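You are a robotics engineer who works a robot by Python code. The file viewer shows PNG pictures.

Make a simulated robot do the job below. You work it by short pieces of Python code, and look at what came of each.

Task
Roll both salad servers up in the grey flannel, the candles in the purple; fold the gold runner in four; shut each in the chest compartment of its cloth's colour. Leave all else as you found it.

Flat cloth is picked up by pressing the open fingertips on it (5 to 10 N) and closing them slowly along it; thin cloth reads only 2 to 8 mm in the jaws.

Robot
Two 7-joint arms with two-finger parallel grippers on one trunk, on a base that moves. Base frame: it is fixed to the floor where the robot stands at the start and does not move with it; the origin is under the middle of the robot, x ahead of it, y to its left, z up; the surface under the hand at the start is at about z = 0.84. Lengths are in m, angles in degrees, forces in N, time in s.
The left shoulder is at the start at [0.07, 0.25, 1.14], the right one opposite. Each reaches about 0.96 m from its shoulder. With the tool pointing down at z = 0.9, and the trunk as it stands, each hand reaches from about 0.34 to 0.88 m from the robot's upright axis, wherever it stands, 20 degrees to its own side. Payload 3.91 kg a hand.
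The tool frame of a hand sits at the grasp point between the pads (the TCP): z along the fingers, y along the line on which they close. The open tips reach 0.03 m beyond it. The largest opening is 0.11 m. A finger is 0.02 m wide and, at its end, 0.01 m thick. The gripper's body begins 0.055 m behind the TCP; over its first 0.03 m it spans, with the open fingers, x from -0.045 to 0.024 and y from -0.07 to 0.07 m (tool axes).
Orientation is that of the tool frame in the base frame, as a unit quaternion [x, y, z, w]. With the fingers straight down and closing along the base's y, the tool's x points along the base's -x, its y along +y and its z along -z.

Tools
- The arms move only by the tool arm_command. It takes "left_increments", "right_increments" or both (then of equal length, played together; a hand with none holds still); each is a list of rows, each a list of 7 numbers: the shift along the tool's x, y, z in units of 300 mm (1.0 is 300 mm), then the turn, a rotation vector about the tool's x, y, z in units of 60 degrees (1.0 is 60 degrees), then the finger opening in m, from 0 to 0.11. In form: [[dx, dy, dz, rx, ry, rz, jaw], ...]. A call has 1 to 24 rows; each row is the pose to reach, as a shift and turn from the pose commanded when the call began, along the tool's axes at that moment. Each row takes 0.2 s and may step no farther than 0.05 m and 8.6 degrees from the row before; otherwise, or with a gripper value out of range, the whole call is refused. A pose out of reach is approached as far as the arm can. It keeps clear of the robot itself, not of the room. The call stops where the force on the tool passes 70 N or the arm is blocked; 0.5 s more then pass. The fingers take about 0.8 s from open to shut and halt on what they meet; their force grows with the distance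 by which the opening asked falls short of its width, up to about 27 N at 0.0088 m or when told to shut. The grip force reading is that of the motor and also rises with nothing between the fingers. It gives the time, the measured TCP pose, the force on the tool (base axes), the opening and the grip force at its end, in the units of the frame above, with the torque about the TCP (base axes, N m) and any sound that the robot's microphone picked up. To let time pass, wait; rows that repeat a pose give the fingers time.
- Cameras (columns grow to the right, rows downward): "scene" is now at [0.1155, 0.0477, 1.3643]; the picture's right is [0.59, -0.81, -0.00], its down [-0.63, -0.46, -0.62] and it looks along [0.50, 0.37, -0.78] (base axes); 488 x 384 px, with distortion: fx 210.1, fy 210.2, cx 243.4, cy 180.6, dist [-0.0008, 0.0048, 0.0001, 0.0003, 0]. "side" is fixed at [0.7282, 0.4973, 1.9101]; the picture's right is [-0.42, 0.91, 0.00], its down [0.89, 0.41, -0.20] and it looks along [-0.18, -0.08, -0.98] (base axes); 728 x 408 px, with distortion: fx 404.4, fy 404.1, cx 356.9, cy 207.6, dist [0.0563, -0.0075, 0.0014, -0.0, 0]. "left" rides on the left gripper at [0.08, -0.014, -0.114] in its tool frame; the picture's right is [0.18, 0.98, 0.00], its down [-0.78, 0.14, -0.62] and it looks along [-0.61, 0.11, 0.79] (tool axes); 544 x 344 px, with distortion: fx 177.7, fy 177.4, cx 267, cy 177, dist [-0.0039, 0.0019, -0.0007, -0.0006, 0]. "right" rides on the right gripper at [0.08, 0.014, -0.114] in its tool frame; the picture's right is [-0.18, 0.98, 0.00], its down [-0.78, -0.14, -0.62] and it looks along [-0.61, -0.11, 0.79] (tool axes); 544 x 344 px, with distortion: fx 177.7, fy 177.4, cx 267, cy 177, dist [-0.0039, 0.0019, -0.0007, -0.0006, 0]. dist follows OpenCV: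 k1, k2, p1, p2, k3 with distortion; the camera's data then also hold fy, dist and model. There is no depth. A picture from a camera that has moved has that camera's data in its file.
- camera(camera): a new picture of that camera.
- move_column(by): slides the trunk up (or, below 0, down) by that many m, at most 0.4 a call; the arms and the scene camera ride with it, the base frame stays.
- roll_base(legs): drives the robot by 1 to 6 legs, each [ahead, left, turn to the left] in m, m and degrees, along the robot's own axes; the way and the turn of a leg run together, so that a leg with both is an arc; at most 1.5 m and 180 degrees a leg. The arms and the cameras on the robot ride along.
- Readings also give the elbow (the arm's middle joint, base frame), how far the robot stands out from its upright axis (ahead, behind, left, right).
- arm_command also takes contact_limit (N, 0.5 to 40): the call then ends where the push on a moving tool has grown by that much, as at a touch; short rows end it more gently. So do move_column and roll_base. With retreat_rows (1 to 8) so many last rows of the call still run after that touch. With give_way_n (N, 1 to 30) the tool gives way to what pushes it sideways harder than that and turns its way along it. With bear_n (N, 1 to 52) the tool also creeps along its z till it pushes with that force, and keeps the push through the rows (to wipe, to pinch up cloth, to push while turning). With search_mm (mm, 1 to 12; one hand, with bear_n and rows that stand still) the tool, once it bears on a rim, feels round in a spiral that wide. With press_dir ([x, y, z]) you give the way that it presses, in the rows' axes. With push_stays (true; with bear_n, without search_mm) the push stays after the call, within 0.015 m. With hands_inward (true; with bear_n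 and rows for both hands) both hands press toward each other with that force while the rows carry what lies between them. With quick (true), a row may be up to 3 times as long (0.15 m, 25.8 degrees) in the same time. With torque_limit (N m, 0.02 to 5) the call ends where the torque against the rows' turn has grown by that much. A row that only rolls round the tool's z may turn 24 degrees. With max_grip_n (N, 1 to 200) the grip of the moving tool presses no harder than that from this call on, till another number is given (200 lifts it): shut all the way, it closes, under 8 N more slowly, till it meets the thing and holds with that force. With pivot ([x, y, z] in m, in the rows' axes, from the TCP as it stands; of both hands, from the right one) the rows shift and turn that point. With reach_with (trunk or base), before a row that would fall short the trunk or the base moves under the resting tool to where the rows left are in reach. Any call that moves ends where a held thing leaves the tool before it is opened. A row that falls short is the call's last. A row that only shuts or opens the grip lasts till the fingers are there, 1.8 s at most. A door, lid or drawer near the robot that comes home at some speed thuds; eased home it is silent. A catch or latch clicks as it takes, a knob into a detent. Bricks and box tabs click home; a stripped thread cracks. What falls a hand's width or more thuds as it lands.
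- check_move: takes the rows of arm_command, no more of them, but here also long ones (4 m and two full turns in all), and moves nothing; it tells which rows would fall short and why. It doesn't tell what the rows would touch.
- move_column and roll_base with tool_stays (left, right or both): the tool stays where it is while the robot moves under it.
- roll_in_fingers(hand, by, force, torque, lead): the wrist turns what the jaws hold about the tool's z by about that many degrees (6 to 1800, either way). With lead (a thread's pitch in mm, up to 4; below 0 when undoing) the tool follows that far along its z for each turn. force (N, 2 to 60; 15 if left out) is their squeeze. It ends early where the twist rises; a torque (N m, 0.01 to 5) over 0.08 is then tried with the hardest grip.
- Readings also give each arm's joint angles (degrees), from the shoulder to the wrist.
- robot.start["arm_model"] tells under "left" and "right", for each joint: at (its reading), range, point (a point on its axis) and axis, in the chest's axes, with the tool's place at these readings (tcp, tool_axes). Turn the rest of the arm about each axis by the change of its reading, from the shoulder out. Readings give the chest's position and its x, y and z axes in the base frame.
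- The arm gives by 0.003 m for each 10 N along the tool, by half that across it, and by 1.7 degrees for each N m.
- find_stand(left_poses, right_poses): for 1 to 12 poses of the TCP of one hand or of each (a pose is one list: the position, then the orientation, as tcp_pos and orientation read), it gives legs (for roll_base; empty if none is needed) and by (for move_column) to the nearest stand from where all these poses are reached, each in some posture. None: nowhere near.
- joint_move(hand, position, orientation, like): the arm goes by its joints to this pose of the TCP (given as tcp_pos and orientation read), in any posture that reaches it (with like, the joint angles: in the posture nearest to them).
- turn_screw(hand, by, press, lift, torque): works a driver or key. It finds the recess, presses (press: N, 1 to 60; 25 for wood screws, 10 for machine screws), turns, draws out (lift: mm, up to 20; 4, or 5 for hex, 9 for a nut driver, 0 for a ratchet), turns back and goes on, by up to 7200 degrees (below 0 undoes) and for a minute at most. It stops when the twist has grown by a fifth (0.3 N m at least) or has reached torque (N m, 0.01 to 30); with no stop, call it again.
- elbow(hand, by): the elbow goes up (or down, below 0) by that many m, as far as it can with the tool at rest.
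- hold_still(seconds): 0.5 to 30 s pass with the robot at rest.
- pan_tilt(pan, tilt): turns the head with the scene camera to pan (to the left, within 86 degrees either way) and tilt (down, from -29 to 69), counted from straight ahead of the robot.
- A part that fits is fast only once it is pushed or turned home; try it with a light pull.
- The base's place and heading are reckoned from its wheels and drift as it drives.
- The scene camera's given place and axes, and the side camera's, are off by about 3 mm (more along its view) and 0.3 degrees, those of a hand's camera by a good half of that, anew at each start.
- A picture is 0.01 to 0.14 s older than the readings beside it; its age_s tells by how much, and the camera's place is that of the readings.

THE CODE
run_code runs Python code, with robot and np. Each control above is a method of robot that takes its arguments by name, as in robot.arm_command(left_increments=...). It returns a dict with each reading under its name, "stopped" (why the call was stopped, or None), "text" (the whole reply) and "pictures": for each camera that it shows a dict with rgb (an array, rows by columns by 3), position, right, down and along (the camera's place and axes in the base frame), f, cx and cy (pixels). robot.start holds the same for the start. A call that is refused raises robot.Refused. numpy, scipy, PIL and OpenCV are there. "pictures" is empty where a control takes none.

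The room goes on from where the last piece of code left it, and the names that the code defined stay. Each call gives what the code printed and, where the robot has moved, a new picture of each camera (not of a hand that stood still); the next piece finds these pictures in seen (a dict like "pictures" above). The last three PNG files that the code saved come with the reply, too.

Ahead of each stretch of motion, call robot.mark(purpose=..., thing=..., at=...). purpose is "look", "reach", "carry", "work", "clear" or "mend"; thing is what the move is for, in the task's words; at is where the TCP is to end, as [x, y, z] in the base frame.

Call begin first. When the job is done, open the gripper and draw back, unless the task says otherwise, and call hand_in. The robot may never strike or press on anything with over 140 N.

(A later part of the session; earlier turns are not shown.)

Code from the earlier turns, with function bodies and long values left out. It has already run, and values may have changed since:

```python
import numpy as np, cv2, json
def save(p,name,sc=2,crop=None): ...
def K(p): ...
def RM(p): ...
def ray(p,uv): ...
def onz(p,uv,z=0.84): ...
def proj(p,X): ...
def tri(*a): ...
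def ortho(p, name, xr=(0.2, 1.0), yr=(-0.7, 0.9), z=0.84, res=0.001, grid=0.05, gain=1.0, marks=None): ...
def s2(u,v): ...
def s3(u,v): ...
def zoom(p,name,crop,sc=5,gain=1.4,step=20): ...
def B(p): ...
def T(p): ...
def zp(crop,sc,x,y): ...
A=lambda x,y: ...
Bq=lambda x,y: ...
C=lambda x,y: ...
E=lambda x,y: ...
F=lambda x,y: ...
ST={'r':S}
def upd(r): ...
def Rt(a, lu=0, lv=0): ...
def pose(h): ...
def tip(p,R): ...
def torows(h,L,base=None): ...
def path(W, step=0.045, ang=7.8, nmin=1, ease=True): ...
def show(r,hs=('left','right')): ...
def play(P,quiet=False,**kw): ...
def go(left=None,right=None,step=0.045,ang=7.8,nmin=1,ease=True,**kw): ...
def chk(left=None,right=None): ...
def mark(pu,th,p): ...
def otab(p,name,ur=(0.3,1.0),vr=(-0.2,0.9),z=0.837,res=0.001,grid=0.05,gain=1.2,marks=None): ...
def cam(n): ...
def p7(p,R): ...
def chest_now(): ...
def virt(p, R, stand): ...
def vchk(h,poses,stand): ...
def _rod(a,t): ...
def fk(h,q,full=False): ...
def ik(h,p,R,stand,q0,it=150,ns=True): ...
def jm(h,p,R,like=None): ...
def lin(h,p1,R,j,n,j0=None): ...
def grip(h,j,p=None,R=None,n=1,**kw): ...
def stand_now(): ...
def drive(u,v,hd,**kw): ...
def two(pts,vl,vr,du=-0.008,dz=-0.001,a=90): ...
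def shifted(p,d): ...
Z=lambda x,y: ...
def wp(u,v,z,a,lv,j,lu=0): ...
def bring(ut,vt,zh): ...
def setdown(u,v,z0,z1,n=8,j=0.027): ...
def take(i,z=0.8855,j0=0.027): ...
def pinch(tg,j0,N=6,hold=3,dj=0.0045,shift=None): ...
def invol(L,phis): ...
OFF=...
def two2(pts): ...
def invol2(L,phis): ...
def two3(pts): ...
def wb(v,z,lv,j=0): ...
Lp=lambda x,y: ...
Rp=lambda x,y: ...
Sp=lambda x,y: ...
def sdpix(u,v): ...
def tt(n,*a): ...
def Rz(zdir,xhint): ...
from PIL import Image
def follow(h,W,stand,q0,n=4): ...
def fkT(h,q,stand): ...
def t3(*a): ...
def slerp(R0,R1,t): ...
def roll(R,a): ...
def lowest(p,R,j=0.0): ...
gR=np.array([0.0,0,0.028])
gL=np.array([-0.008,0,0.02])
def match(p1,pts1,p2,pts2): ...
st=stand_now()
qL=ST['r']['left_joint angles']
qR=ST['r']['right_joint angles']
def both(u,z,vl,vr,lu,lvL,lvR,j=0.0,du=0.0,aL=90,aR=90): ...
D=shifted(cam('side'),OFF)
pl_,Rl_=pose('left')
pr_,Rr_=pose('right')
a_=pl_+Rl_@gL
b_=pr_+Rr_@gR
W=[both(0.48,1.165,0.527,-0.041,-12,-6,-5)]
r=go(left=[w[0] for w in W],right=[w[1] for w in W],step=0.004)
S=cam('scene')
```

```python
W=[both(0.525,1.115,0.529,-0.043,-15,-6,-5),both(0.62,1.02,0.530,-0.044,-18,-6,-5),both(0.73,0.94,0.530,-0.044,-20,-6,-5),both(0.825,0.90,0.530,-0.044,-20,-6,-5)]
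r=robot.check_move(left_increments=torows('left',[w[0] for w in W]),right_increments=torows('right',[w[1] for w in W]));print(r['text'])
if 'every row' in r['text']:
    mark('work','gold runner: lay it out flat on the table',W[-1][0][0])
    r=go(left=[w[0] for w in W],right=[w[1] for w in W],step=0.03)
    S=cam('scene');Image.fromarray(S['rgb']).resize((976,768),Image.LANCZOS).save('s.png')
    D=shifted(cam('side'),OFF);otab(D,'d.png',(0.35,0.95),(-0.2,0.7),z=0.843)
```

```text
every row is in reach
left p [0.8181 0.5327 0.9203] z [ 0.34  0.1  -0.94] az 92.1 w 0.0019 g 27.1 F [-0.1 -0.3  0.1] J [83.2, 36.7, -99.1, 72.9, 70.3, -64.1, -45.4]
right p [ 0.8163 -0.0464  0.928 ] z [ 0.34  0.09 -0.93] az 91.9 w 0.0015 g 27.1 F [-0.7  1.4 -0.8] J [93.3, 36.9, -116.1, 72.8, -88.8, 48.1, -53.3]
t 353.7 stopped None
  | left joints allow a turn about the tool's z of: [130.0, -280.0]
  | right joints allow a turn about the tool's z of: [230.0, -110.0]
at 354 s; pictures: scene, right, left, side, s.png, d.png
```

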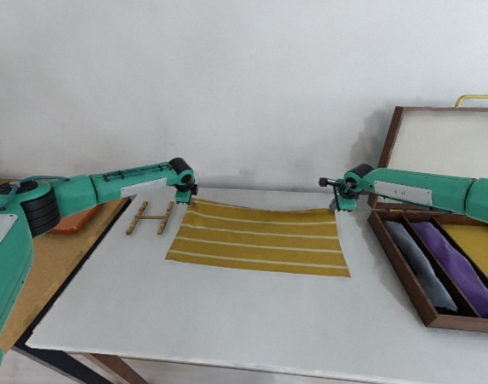

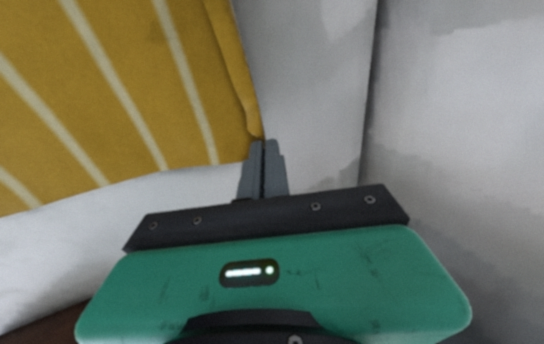

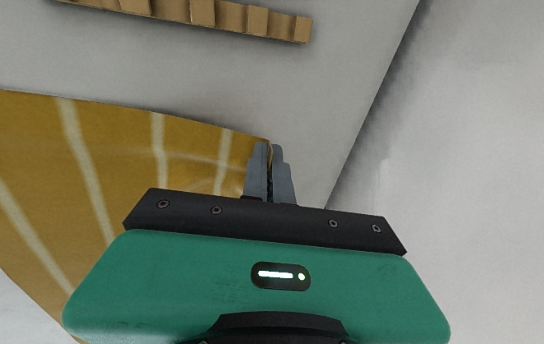

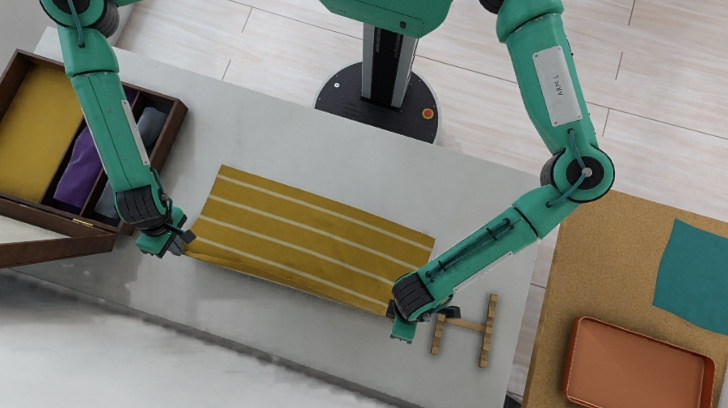

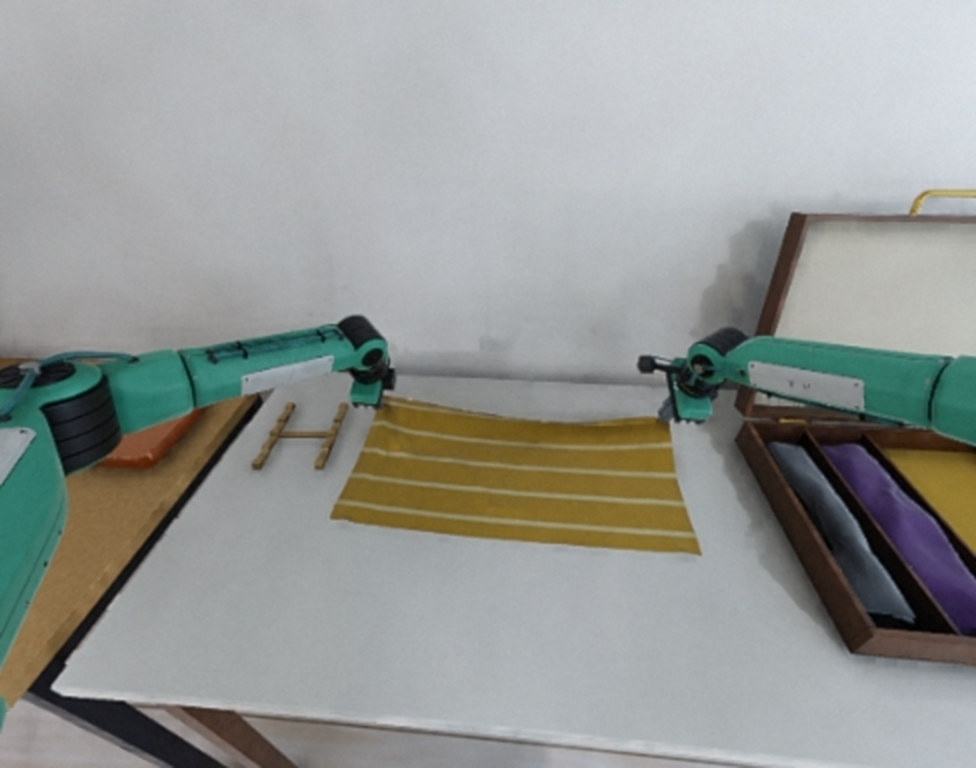

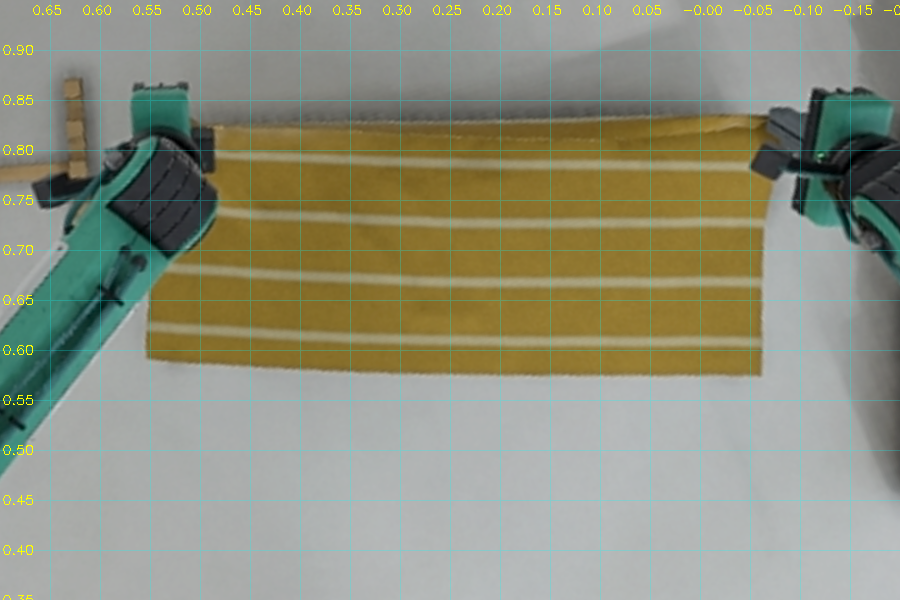

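```python
gL=np.array([-0.008,0,0.03]);gR=np.array([0.0,0,0.03])
W=[both(0.80,0.925,0.530,-0.044,-24,-6,-5,du=-0.006),both(0.73,0.94,0.530,-0.044,-33,-6,-5,du=-0.015),both(0.66,0.91,0.531,-0.044,-42,-4,-3,du=-0.025),both(0.622,0.872,0.531,-0.044,-45,-3,-2,du=-0.03)]
r=robot.check_move(left_increments=torows('left',[w[0] for w in W]),right_increments=torows('right',[w[1] for w in W]));print(r['text'])
print(lowest(*W[-1][0]),lowest(*W[-1][1]))
if 'every row' in r['text']:
    mark('work','gold runner: first fold',W[-1][0][0])
    r=go(left=[w[0] for w in W],right=[w[1] for w in W],step=0.022)
    Lc=cam('left');Rr=cam('right')
    otab(Lc,'l.png',(0.52,0.76),(0.42,0.62),z=0.844,res=0.0003,grid=0.02);otab(Rr,'r.png',(0.52,0.76),(-0.12,0.08),z=0.844,res=0.0003,grid=0.02)
    D=shifted(cam('side'),OFF);otab(D,'d.png',(0.45,0.85),(-0.15,0.65),z=0.845,res=0.0007)
```

```text
every row is in reach
(np.float64(0.881), np.float64(0.953), np.float64(0.865)) (np.float64(0.881), np.float64(0.951), np.float64(0.865))
left p [0.6008 0.5386 0.8926] z [ 0.71  0.05 -0.7 ] az 91.7 w 0.0019 g 27.4 F [ 0.1 -0.6  0. ] J [72.5, 62.2, -106.1, 123.1, 14.8, -62.4, -0.3]
right p [ 0.5716 -0.0446  0.8933] z [ 0.71  0.03 -0.71] az 91.3 w 0.0015 g 27.1 F [-0.7  1.7 -1. ] J [13.5, 54.6, -37.3, 126.9, -164.2, 66.2, -34.6]
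t 359.4 stopped None
  | left joints allow a turn about the tool's z of: [190.0, -270.0]
  | right joints allow a turn about the tool's z of: [210.0, -150.0]
at 360 s; pictures: scene, right, left, side, l.png, r.png, d.png
```

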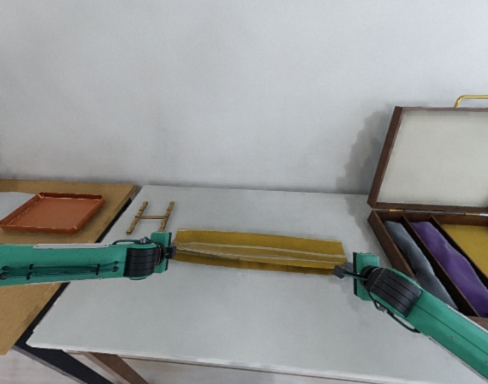

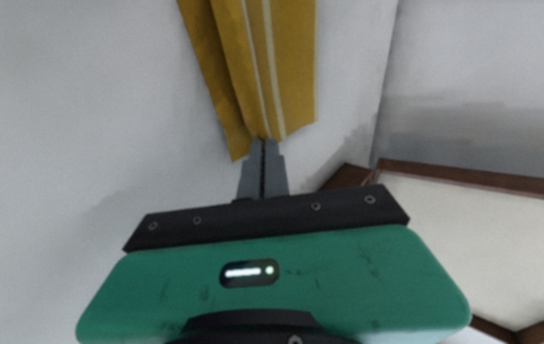

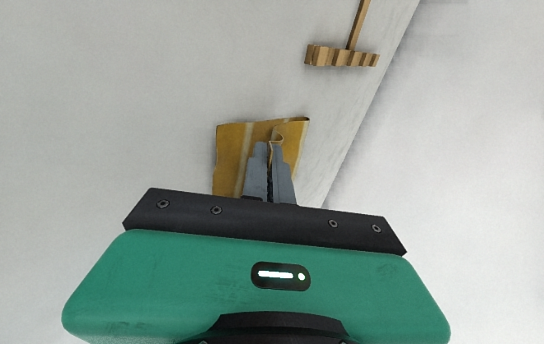

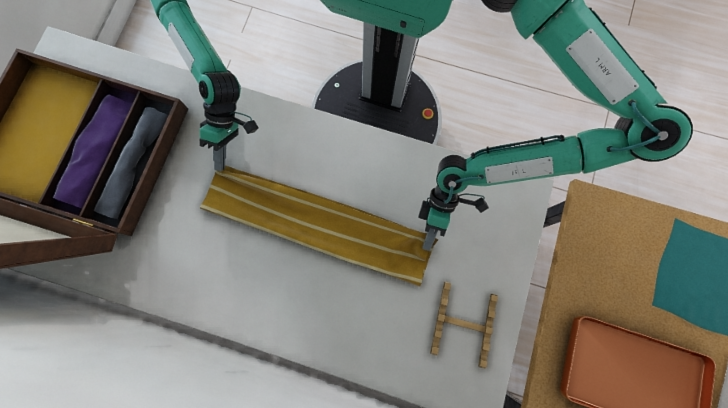

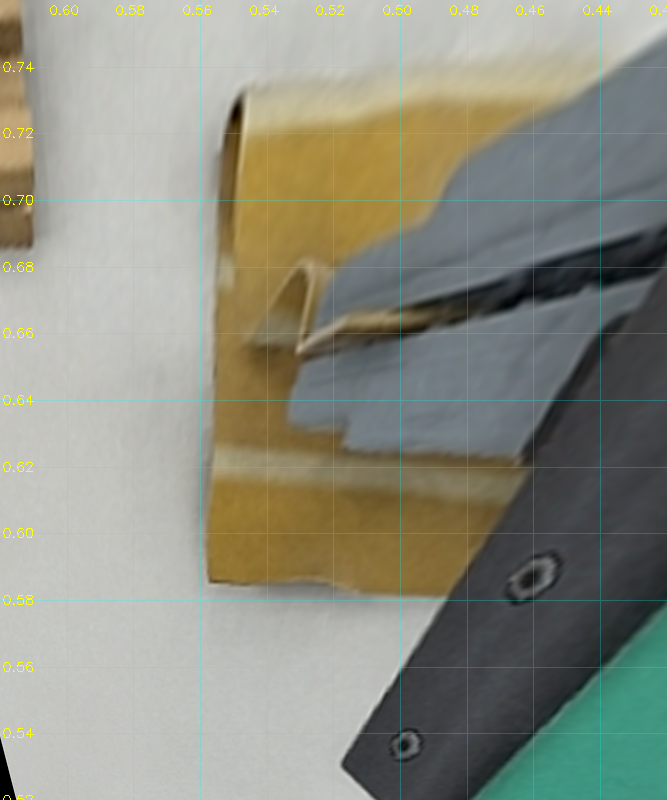

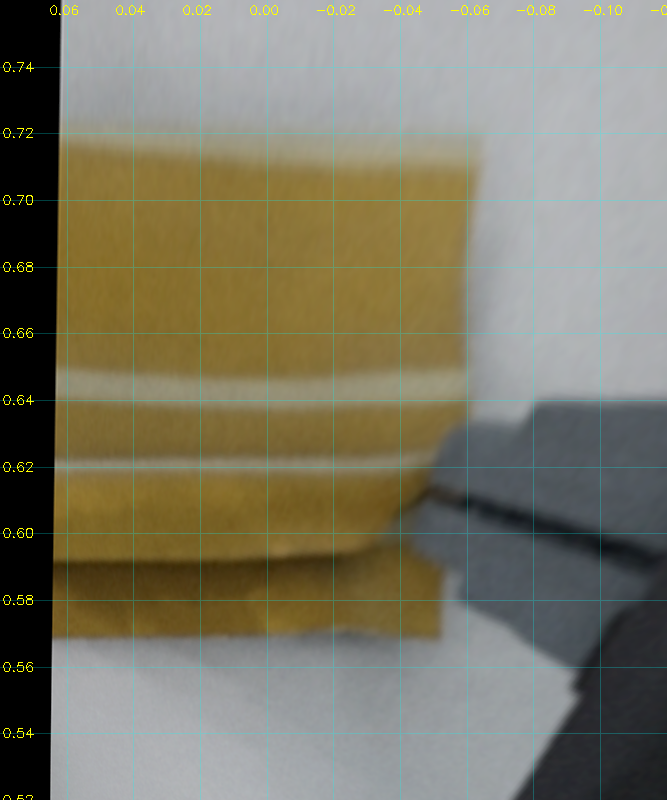

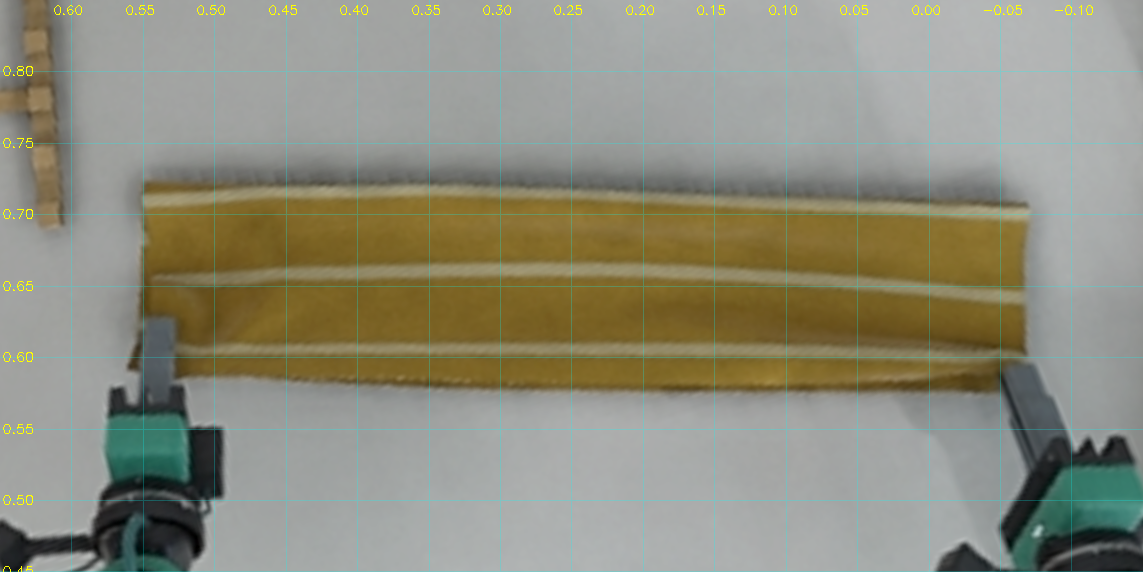

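```python
print(ST['r']['right_elbow'],T(ST['r']['right_elbow']))
W=[both(0.618,0.859,0.533,-0.044,-45,-3,-2,du=-0.034)]
print(lowest(*W[-1][0]),lowest(*W[-1][1]))
r=go(left=[w[0] for w in W],right=[w[1] for w in W],nmin=3)
mark('clear','gold runner',W[0][0][0]+[-0.04,0,0.04])
(pl_,Rl_,_),(pr_,Rr_,_)=W[0]
play({'left':[(pl_,Rl_,0.012)]*2,'right':[(pr_,Rr_,0.012)]*2},quiet=True)
r=go(left=[(pl_+[-0.022,0,0.006],Rl_,0.014),(pl_+[-0.05,0,0.03],Rl_,0.016)],right=[(pr_+[-0.018,0,0.005],Rr_,0.014),(pr_+[-0.04,0,0.03],Rr_,0.016)],step=0.015)
Lc=cam('left');Rr=cam('right')
otab(Lc,'l.png',(0.52,0.76),(0.42,0.62),z=0.844,res=0.0003,grid=0.02);otab(Rr,'r.png',(0.52,0.76),(-0.12,0.08),z=0.844,res=0.0003,grid=0.02)
D=shifted(cam('side'),OFF);otab(D,'d.png',(0.45,0.85),(-0.15,0.65),z=0.845,res=0.0007)
```

```text
[0.225, -0.3002, 1.0039] [ 0.1867 -0.3254  1.0039]
(np.float64(0.868), np.float64(0.94), np.float64(0.852)) (np.float64(0.868), np.float64(0.938), np.float64(0.852))
left p [0.5967 0.5395 0.8806] z [ 0.71  0.05 -0.71] az 92.3 w 0.0019 g 27.3 F [ 0.1 -0.7  0.3] J [71.0, 61.9, -106.4, 122.5, 13.1, -62.0, 1.4]
right p [ 0.5651 -0.0461  0.8847] z [ 0.7   0.04 -0.71] az 91.5 w 0.0015 g 27.1 F [-0.9  2.3 -1.1] J [6.1, 49.2, -28.4, 126.7, -164.3, 67.3, -42.3]
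t 361.2 stopped None
  | right hand out of reach, approached as far as the arm can: row 3 (row 3: joint 5 at its end (1 is at the shoulder); short by 0.005 m and 1.0 degrees)
  | left joints allow a turn about the tool's z of: [200.0, -270.0]
  | right joints allow a turn about the tool's z of: [230.0, -150.0]
left p [0.5905 0.5385 0.8822] z [ 0.71  0.06 -0.7 ] az 92.3 w 0.0122 g 0.1 F [-0.1 -0.1  0.4] J [70.9, 62.2, -106.5, 123.5, 12.8, -63.1, 1.4]
right p [ 0.5625 -0.047   0.8816] z [ 0.7   0.05 -0.71] az 92.0 w 0.0118 g 0.0 F [-0.8  1.2 -0.6] J [3.1, 46.6, -24.4, 126.6, -163.8, 67.0, -46.2]
t 362.5 stopped None
  | right hand out of reach, approached as far as the arm can: row 1 (row 1: joint 5 at its end (1 is at the shoulder); short by 0.006 m and 1.0 degrees)
  | left joints allow a turn about the tool's z of: [200.0, -270.0]
  | right joints allow a turn about the tool's z of: [230.0, -140.0]
at 362 s; pictures: scene, right, left, side, l.png, r.png, d.png
```

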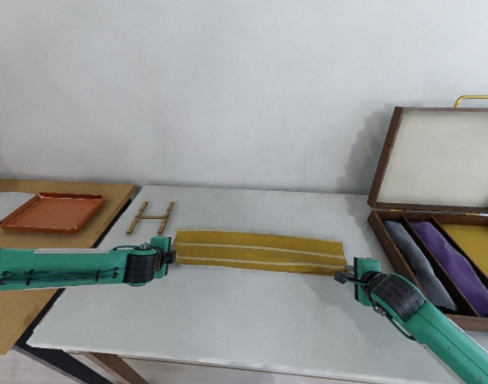

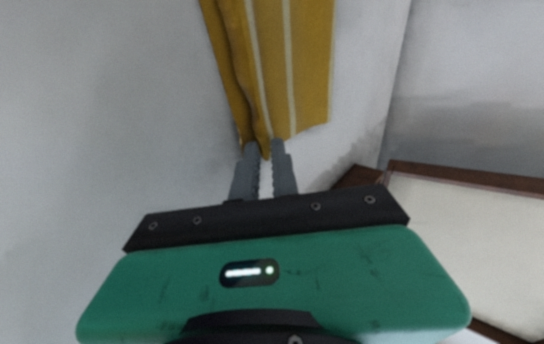

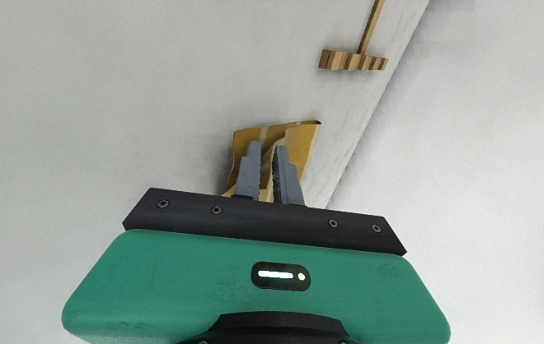

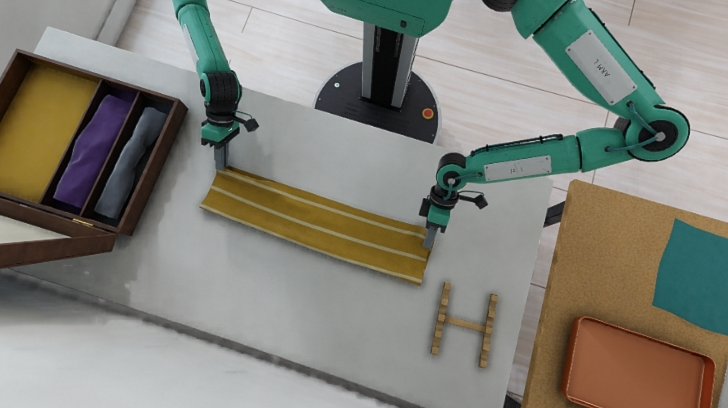

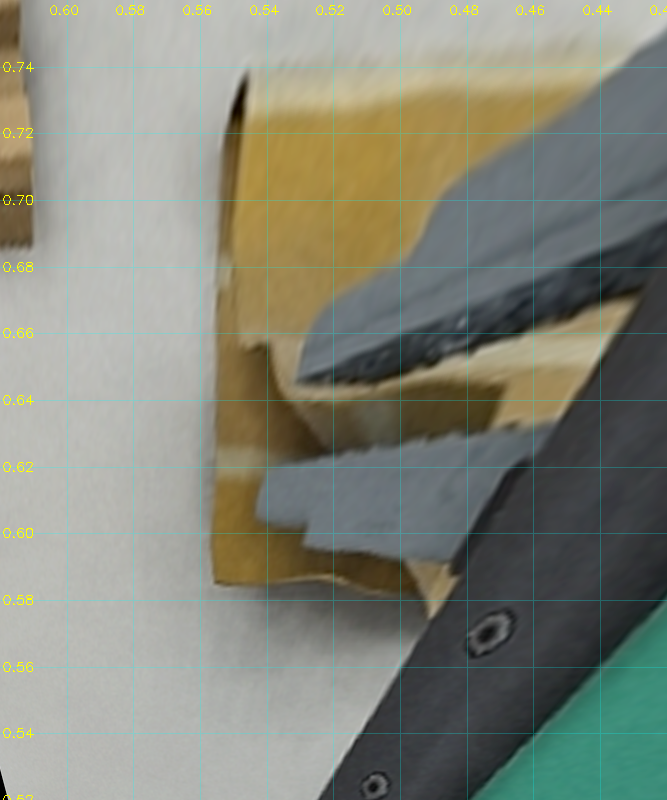

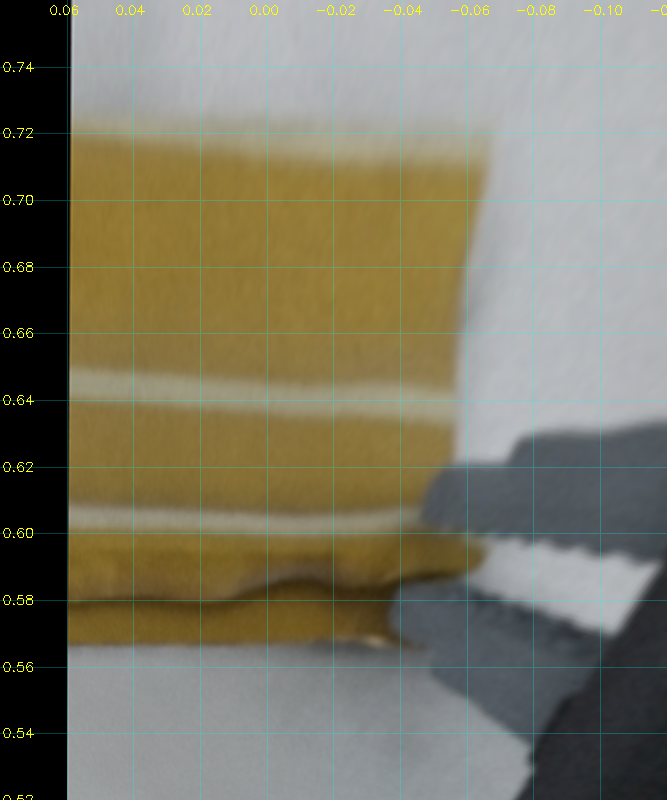

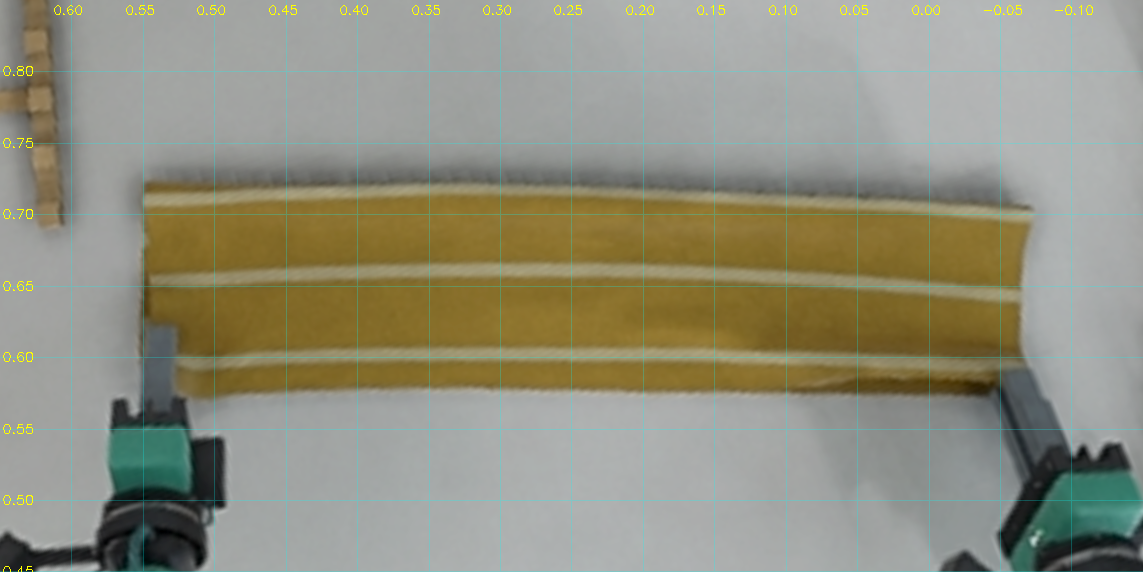

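```python
pl_,Rl_=pose('left');pr_,Rr_=pose('right');tl=pl_+0.03*Rl_[:,2];tr=pr_+0.03*Rr_[:,2];print(tl,tr)
WL=[wp(tl[0]-0.02,tl[1],tl[2]+0.003,90,-3,0.016,lu=-44),wp(tl[0]-0.045,tl[1],tl[2]+0.02,90,-3,0.018,lu=-40),wp(tl[0]-0.06,tl[1]-0.02,tl[2]+0.07,95,0,0.02,lu=-32)]
WR=[wp(tr[0]-0.012,tr[1],tr[2]+0.004,90,-5,0.016,lu=-38),wp(tr[0]-0.032,tr[1],tr[2]+0.022,90,-8,0.018,lu=-31),wp(tr[0]-0.04,tr[1]+0.02,tr[2]+0.07,95,-10,0.02,lu=-22)]
PP=path({'left':WL,'right':WR},0.018,5)
r=robot.check_move(left_increments=torows('left',PP['left']),right_increments=torows('right',PP['right']));print(r['text'])
if 'every row' in r['text']:
    r=play(PP)
    Lc=cam('left');Rr=cam('right')
    otab(Lc,'l.png',(0.52,0.76),(0.42,0.62),z=0.844,res=0.0003,grid=0.02);otab(Rr,'r.png',(0.52,0.76),(-0.12,0.08),z=0.844,res=0.0003,grid=0.02)
    D=shifted(cam('side'),OFF);otab(D,'d.png',(0.45,0.85),(-0.15,0.65),z=0.845,res=0.0007)
```

```text
[0.61175915 0.54026647 0.86106862] [ 0.58338975 -0.04553354  0.86015215]
every row is in reach
left p [0.5356 0.5214 0.9567] z [ 0.53 -0.   -0.85] az 94.0 w 0.019 g 0.0 F [0.3 0.1 0.5] J [81.0, 67.3, -102.8, 134.7, 40.1, -68.7, -5.5]
right p [ 0.533  -0.0312  0.9573] z [ 0.37  0.17 -0.91] az 98.5 w 0.0186 g 0.1 F [-0.2  1.1 -0.5] J [19.5, 50.9, -24.0, 130.0, -128.7, 90.2, -50.4]
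t 364.5 stopped None
  | left joints allow a turn about the tool's z of: [180.0, -190.0]
  | right joints allow a turn about the tool's z of: [250.0, -130.0]
at 364 s; pictures: scene, right, left, side, l.png, r.png, d.png
```

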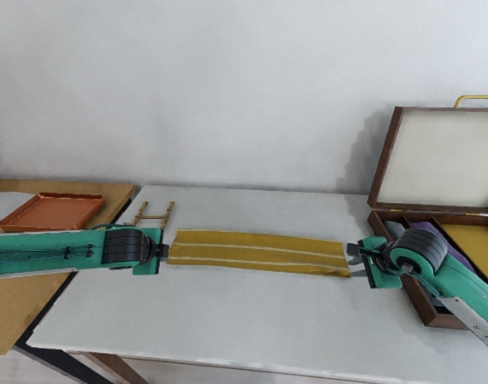

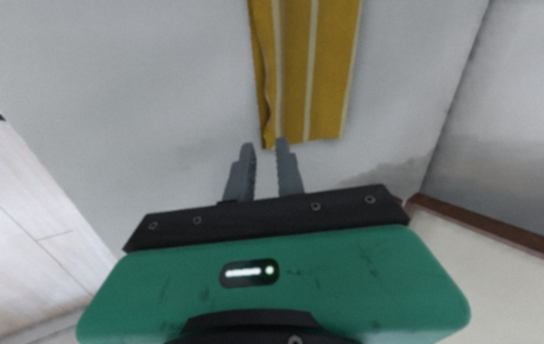

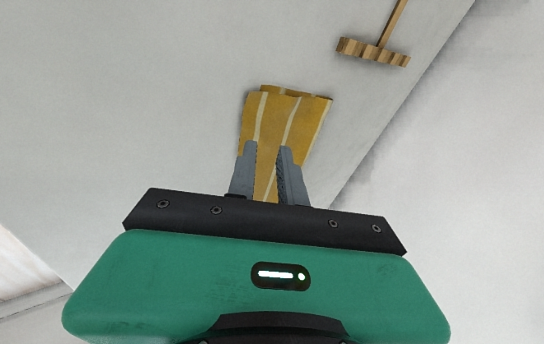

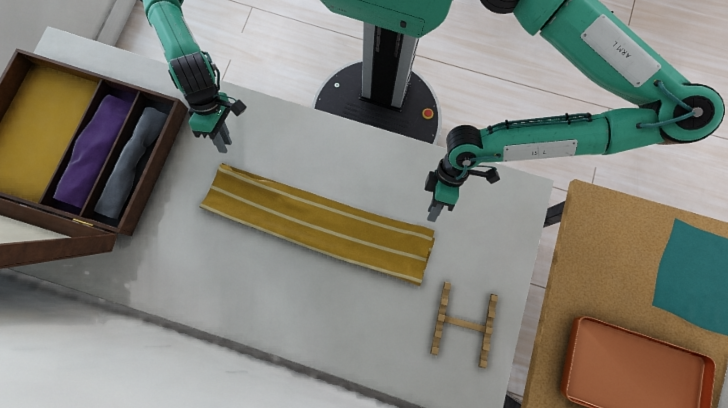

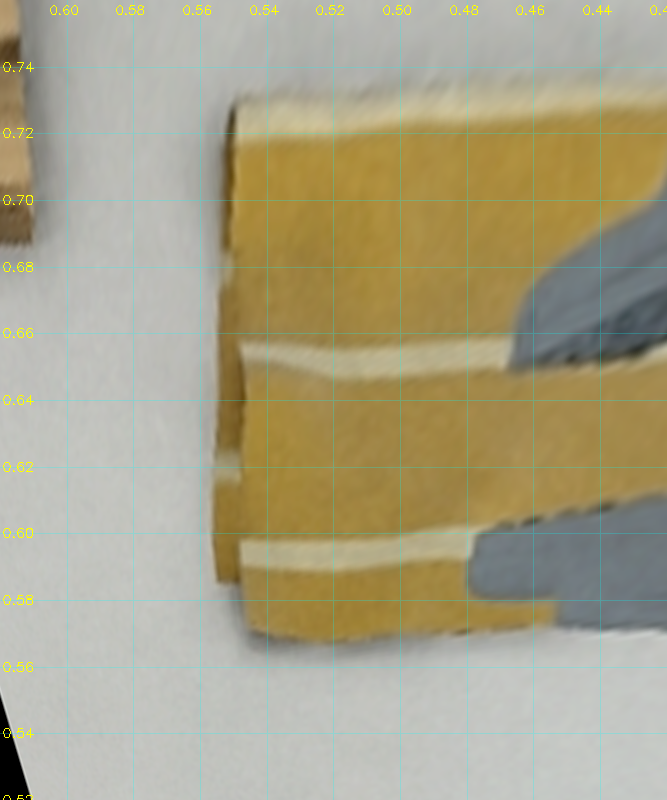

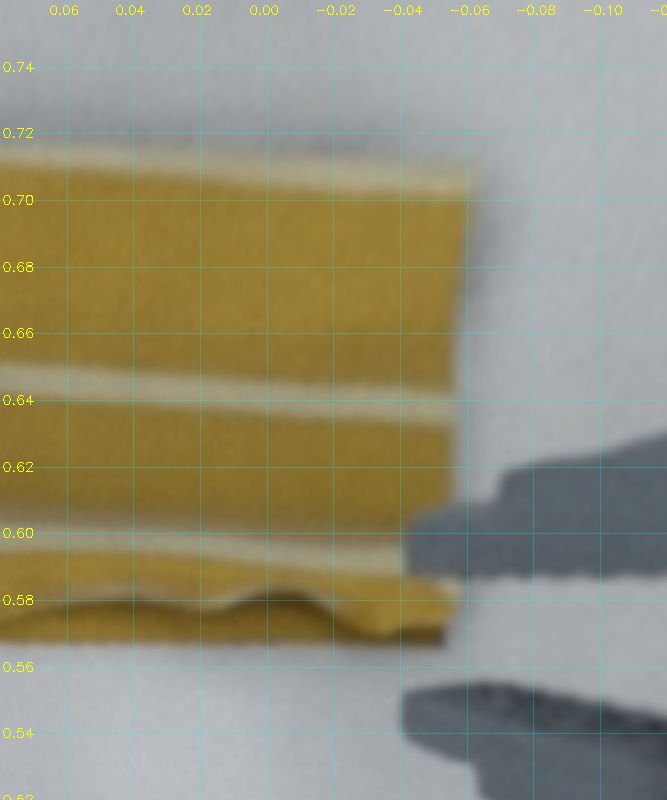

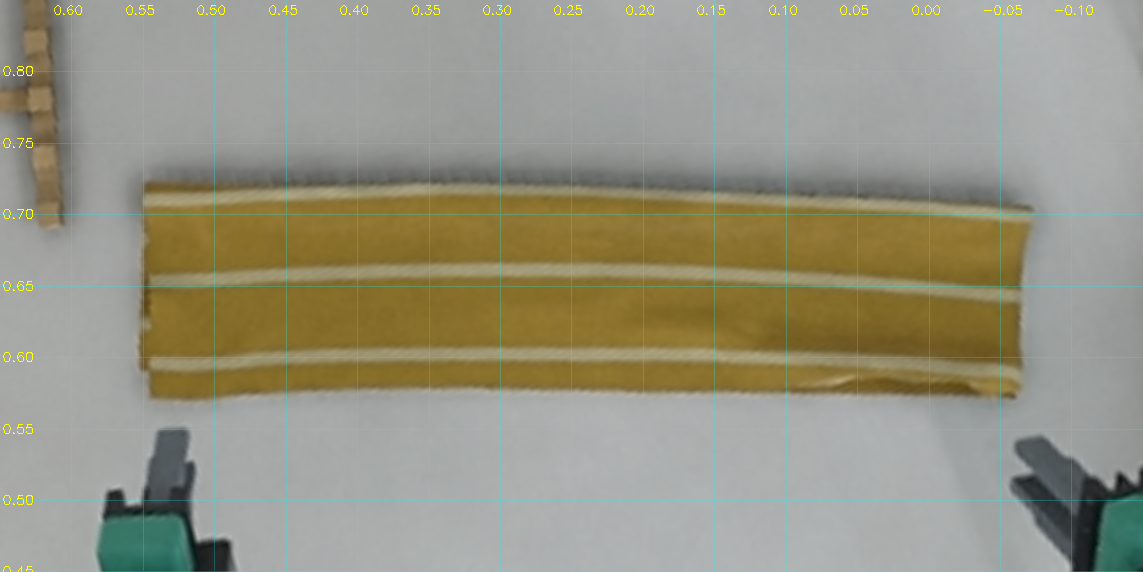

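```python
st=stand_now();qL=ST['r']['left_joint angles'];qR=ST['r']['right_joint angles'];pr_,Rr_=pose('right');pl_,Rl_=pose('left')
Rc=Rt(-0.8,0,0);pc=np.array([0.643,0.247,0.895])
WR=[((0.59,0.11,0.985),Rt(50,-10,-5),0.035),((0.635,0.23,0.94),Rt(5,-1,0),0.042),(pc,Rc,0.042)]
WL=[((0.50,0.55,1.01),Rt(95,-32,3),0.02),((0.48,0.57,1.04),Rt(95,-32,5),0.02),((0.48,0.57,1.05),Rt(95,-32,5),0.02)]
follow('right',[(pr_,Rr_)]+[w[:2] for w in WR],st,qR);follow('left',[(pl_,Rl_)]+[w[:2] for w in WL],st,qL)
PP=path({'left':WL,'right':WR},0.04,7.8)
r=robot.check_move(left_increments=torows('left',PP['left']),right_increments=torows('right',PP['right']));print(r['text'])
if 'every row' in r['text']:
    mark('reach','gold runner: middle of the strip',pc)
    r=play(PP)
    Rr=cam('right');otab(Rr,'r.png',(0.52,0.76),(0.09,0.39),z=0.845,res=0.0003,grid=0.02)
    D=shifted(cam('side'),OFF);otab(D,'d.png',(0.45,0.85),(-0.15,0.65),z=0.845,res=0.0007)
```

```text
[0.59 0.11 0.98] [  81.   41.  -90.  113. -106.   80.   22.] 0.0 31 [ 0.42 -0.25  1.19]
   [0.64 0.23 0.94] [ 85.  18. -99.  89. -95.  79.  67.] 0.0 36 [ 0.5  -0.11  1.2 ]
   [0.64 0.25 0.9 ] [  81.   14. -100.   83.  -98.   77.   70.] 0.0 37 [ 0.5  -0.08  1.17]
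   [0.5  0.55 1.01] [ 68.  77. -81. 141.  49. -70. -16.] 0.0 3 [0.22 0.88 1.2 ]
   [0.48 0.57 1.04] [ 66.  85. -73. 143.  57. -67. -22.] 0.0 1 [0.17 0.89 1.22]
   [0.48 0.57 1.05] [ 64.  85. -69. 144.  59. -69. -22.] 0.0 0 [0.17 0.89 1.22]
every row is in reach
left p [0.481  0.5701 1.0491] z [ 0.52 -0.09 -0.85] az 91.7 w 0.019 g 0.0 F [-0.  -0.2  0. ] J [90.9, 85.9, -95.9, 144.4, 59.7, -67.2, -21.5]
right p [0.6433 0.2466 0.8948] z [-0. -0. -1.] az -0.6 w 0.041 g 0.0 F [-0.2  0.1  0.1] J [62.3, 13.1, -73.0, 83.9, -118.1, 96.3, 65.4]
t 368.6 stopped None
  | left joints allow a turn about the tool's z of: [150.0, -190.0]
  | right joints allow a turn about the tool's z of: [120.0, -240.0]
at 369 s; pictures: scene, right, left, side, r.png, d.png
```

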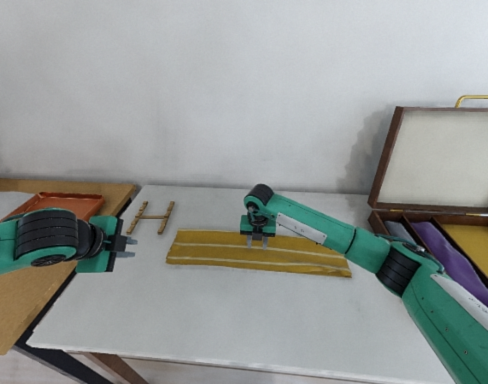

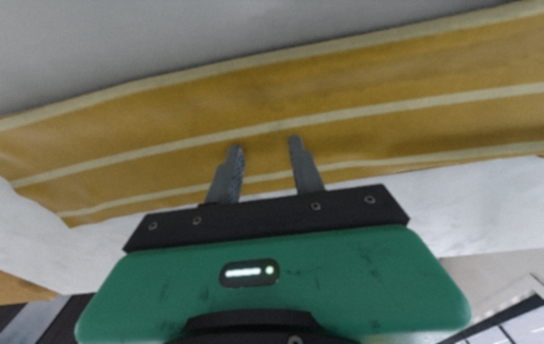

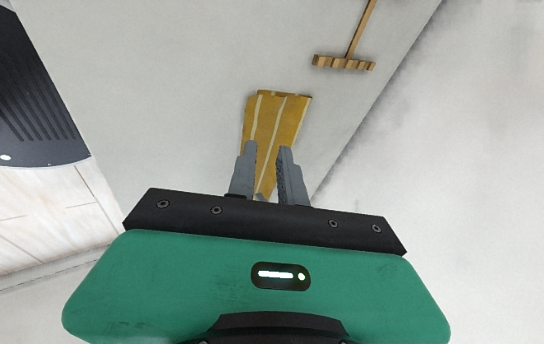

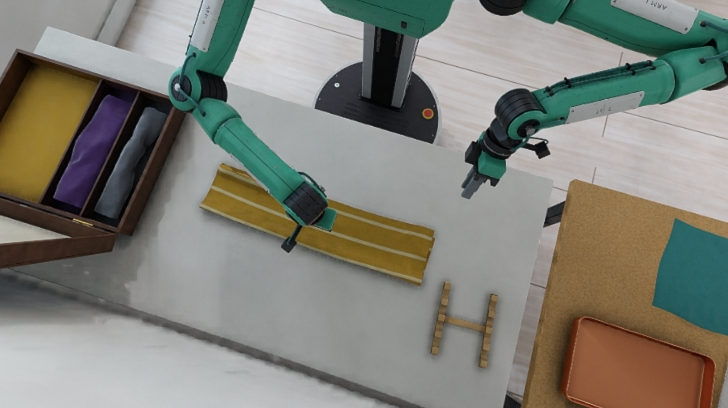

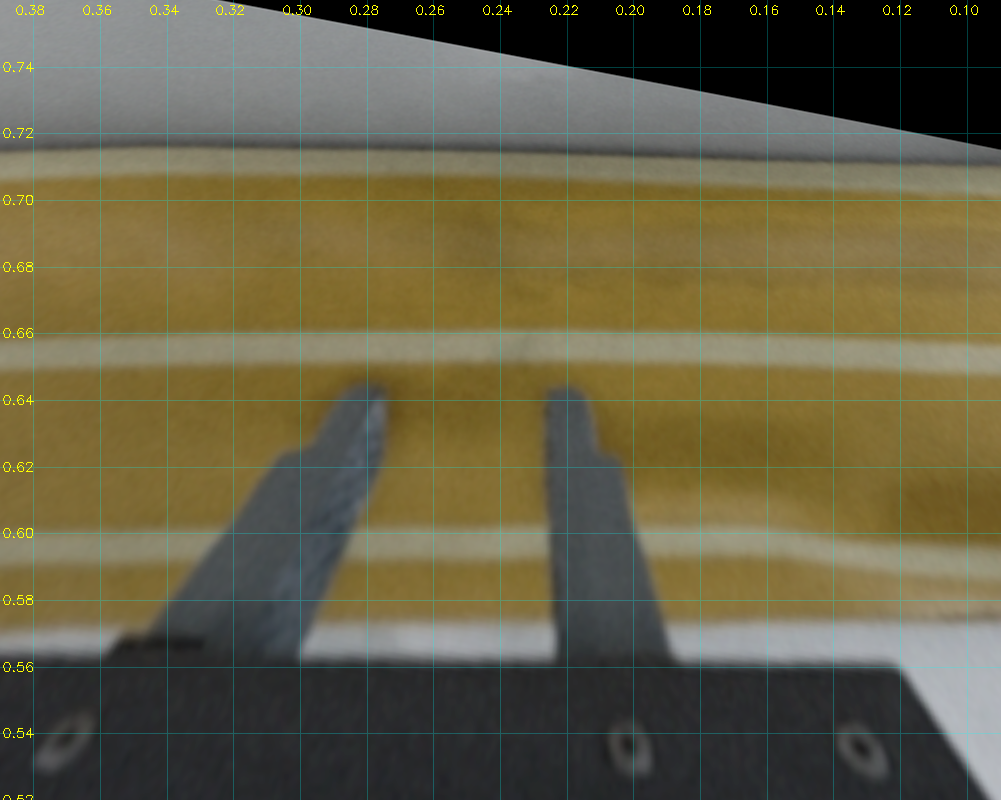

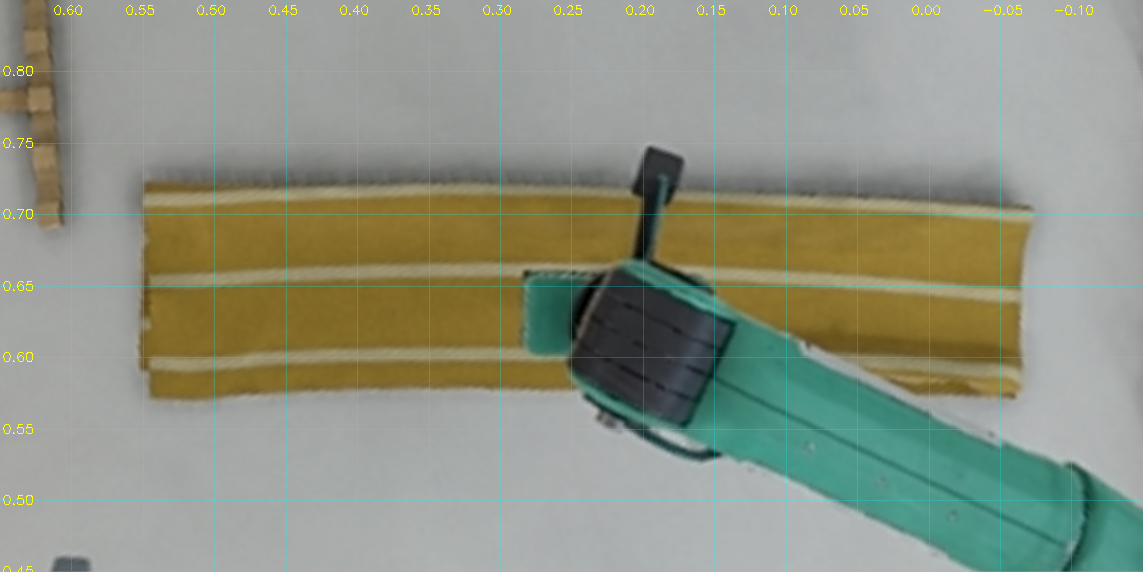

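```python
S=cam('scene');zoom(S,'s.png',(160,215,360,285),sc=7,gain=1.4,step=10)
otab(S,'s2.png',(0.52,0.76),(-0.1,0.6),z=0.845,res=0.0006,grid=0.05)
otab(S,'s3.png',(0.58,0.70),(0.17,0.32),z=0.865,res=0.0002,grid=0.01)
```

```text
at 369 s; pictures: s.png, s2.png, s3.png
```

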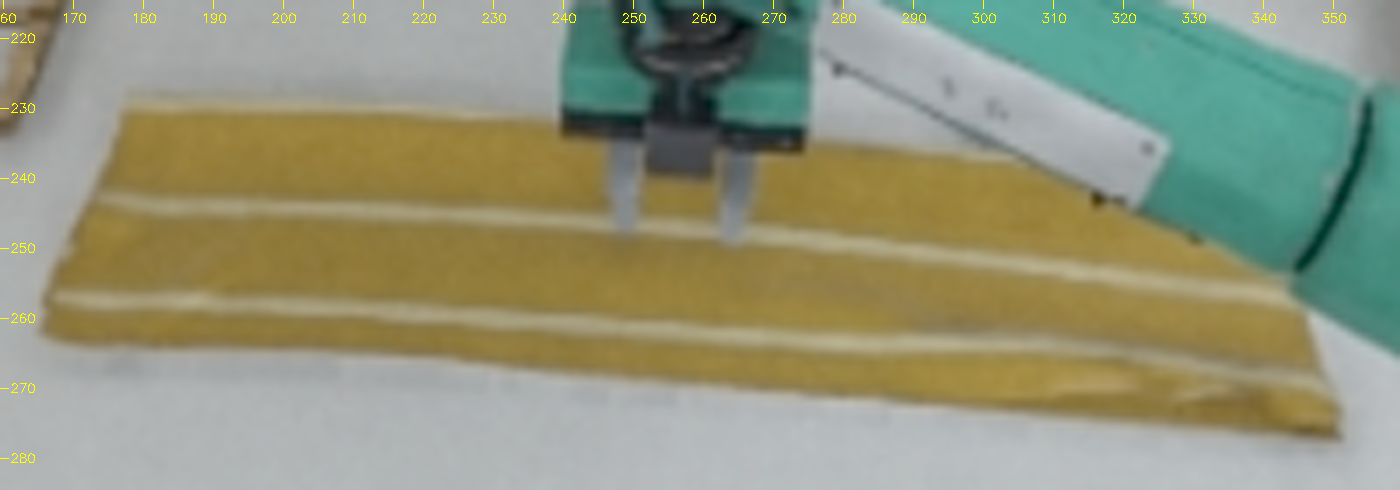

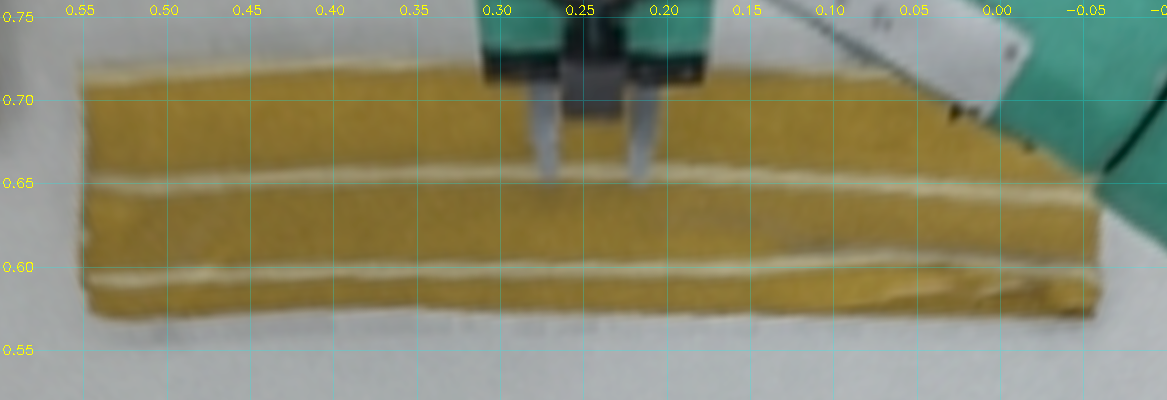

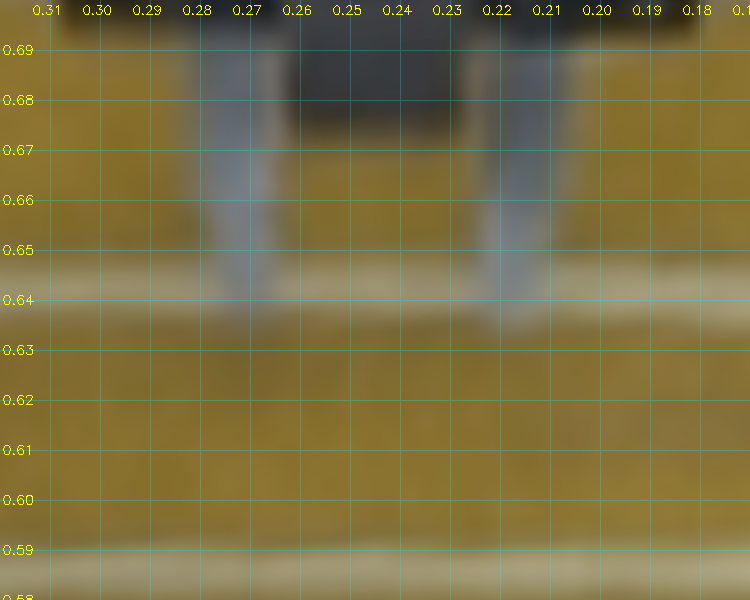

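```python
pc=np.array([0.644,0.2475,0.879])
r=go(right=[(pc,Rc,0.042)],nmin=2)
r=pinch({'right':(pc,Rc)},0.042,N=7,hold=3)
print(ST['r']['right_moment'])
Rr=cam('right');zoom(Rr,'r2.png',(120,20,420,220),sc=4,gain=1.3,step=20)
```

```text
right p [0.6444 0.2475 0.8792] z [ 0. -0. -1.] az -1.2 w 0.041 g 0.0 F [-0.1  0.4  0. ] J [61.3, 12.9, -73.7, 82.9, -119.3, 94.7, 65.5]
t 369.5 stopped None
  | right joints allow a turn about the tool's z of: [130.0, -240.0]
right p [0.6441 0.2483 0.8742] z [ 0.    0.01 -1.  ] az -0.8 w 0.0023 g 25.3 F [ 1.2 -0.2  6.1] J [60.9, 13.0, -73.9, 82.7, -119.5, 93.8, 64.9]
t 372.6 stopped None
  | right joints allow a turn about the tool's z of: [130.0, -240.0]
[-0.06, -0.04, 0.02]
at 373 s; pictures: scene, right, side, r2.png
```

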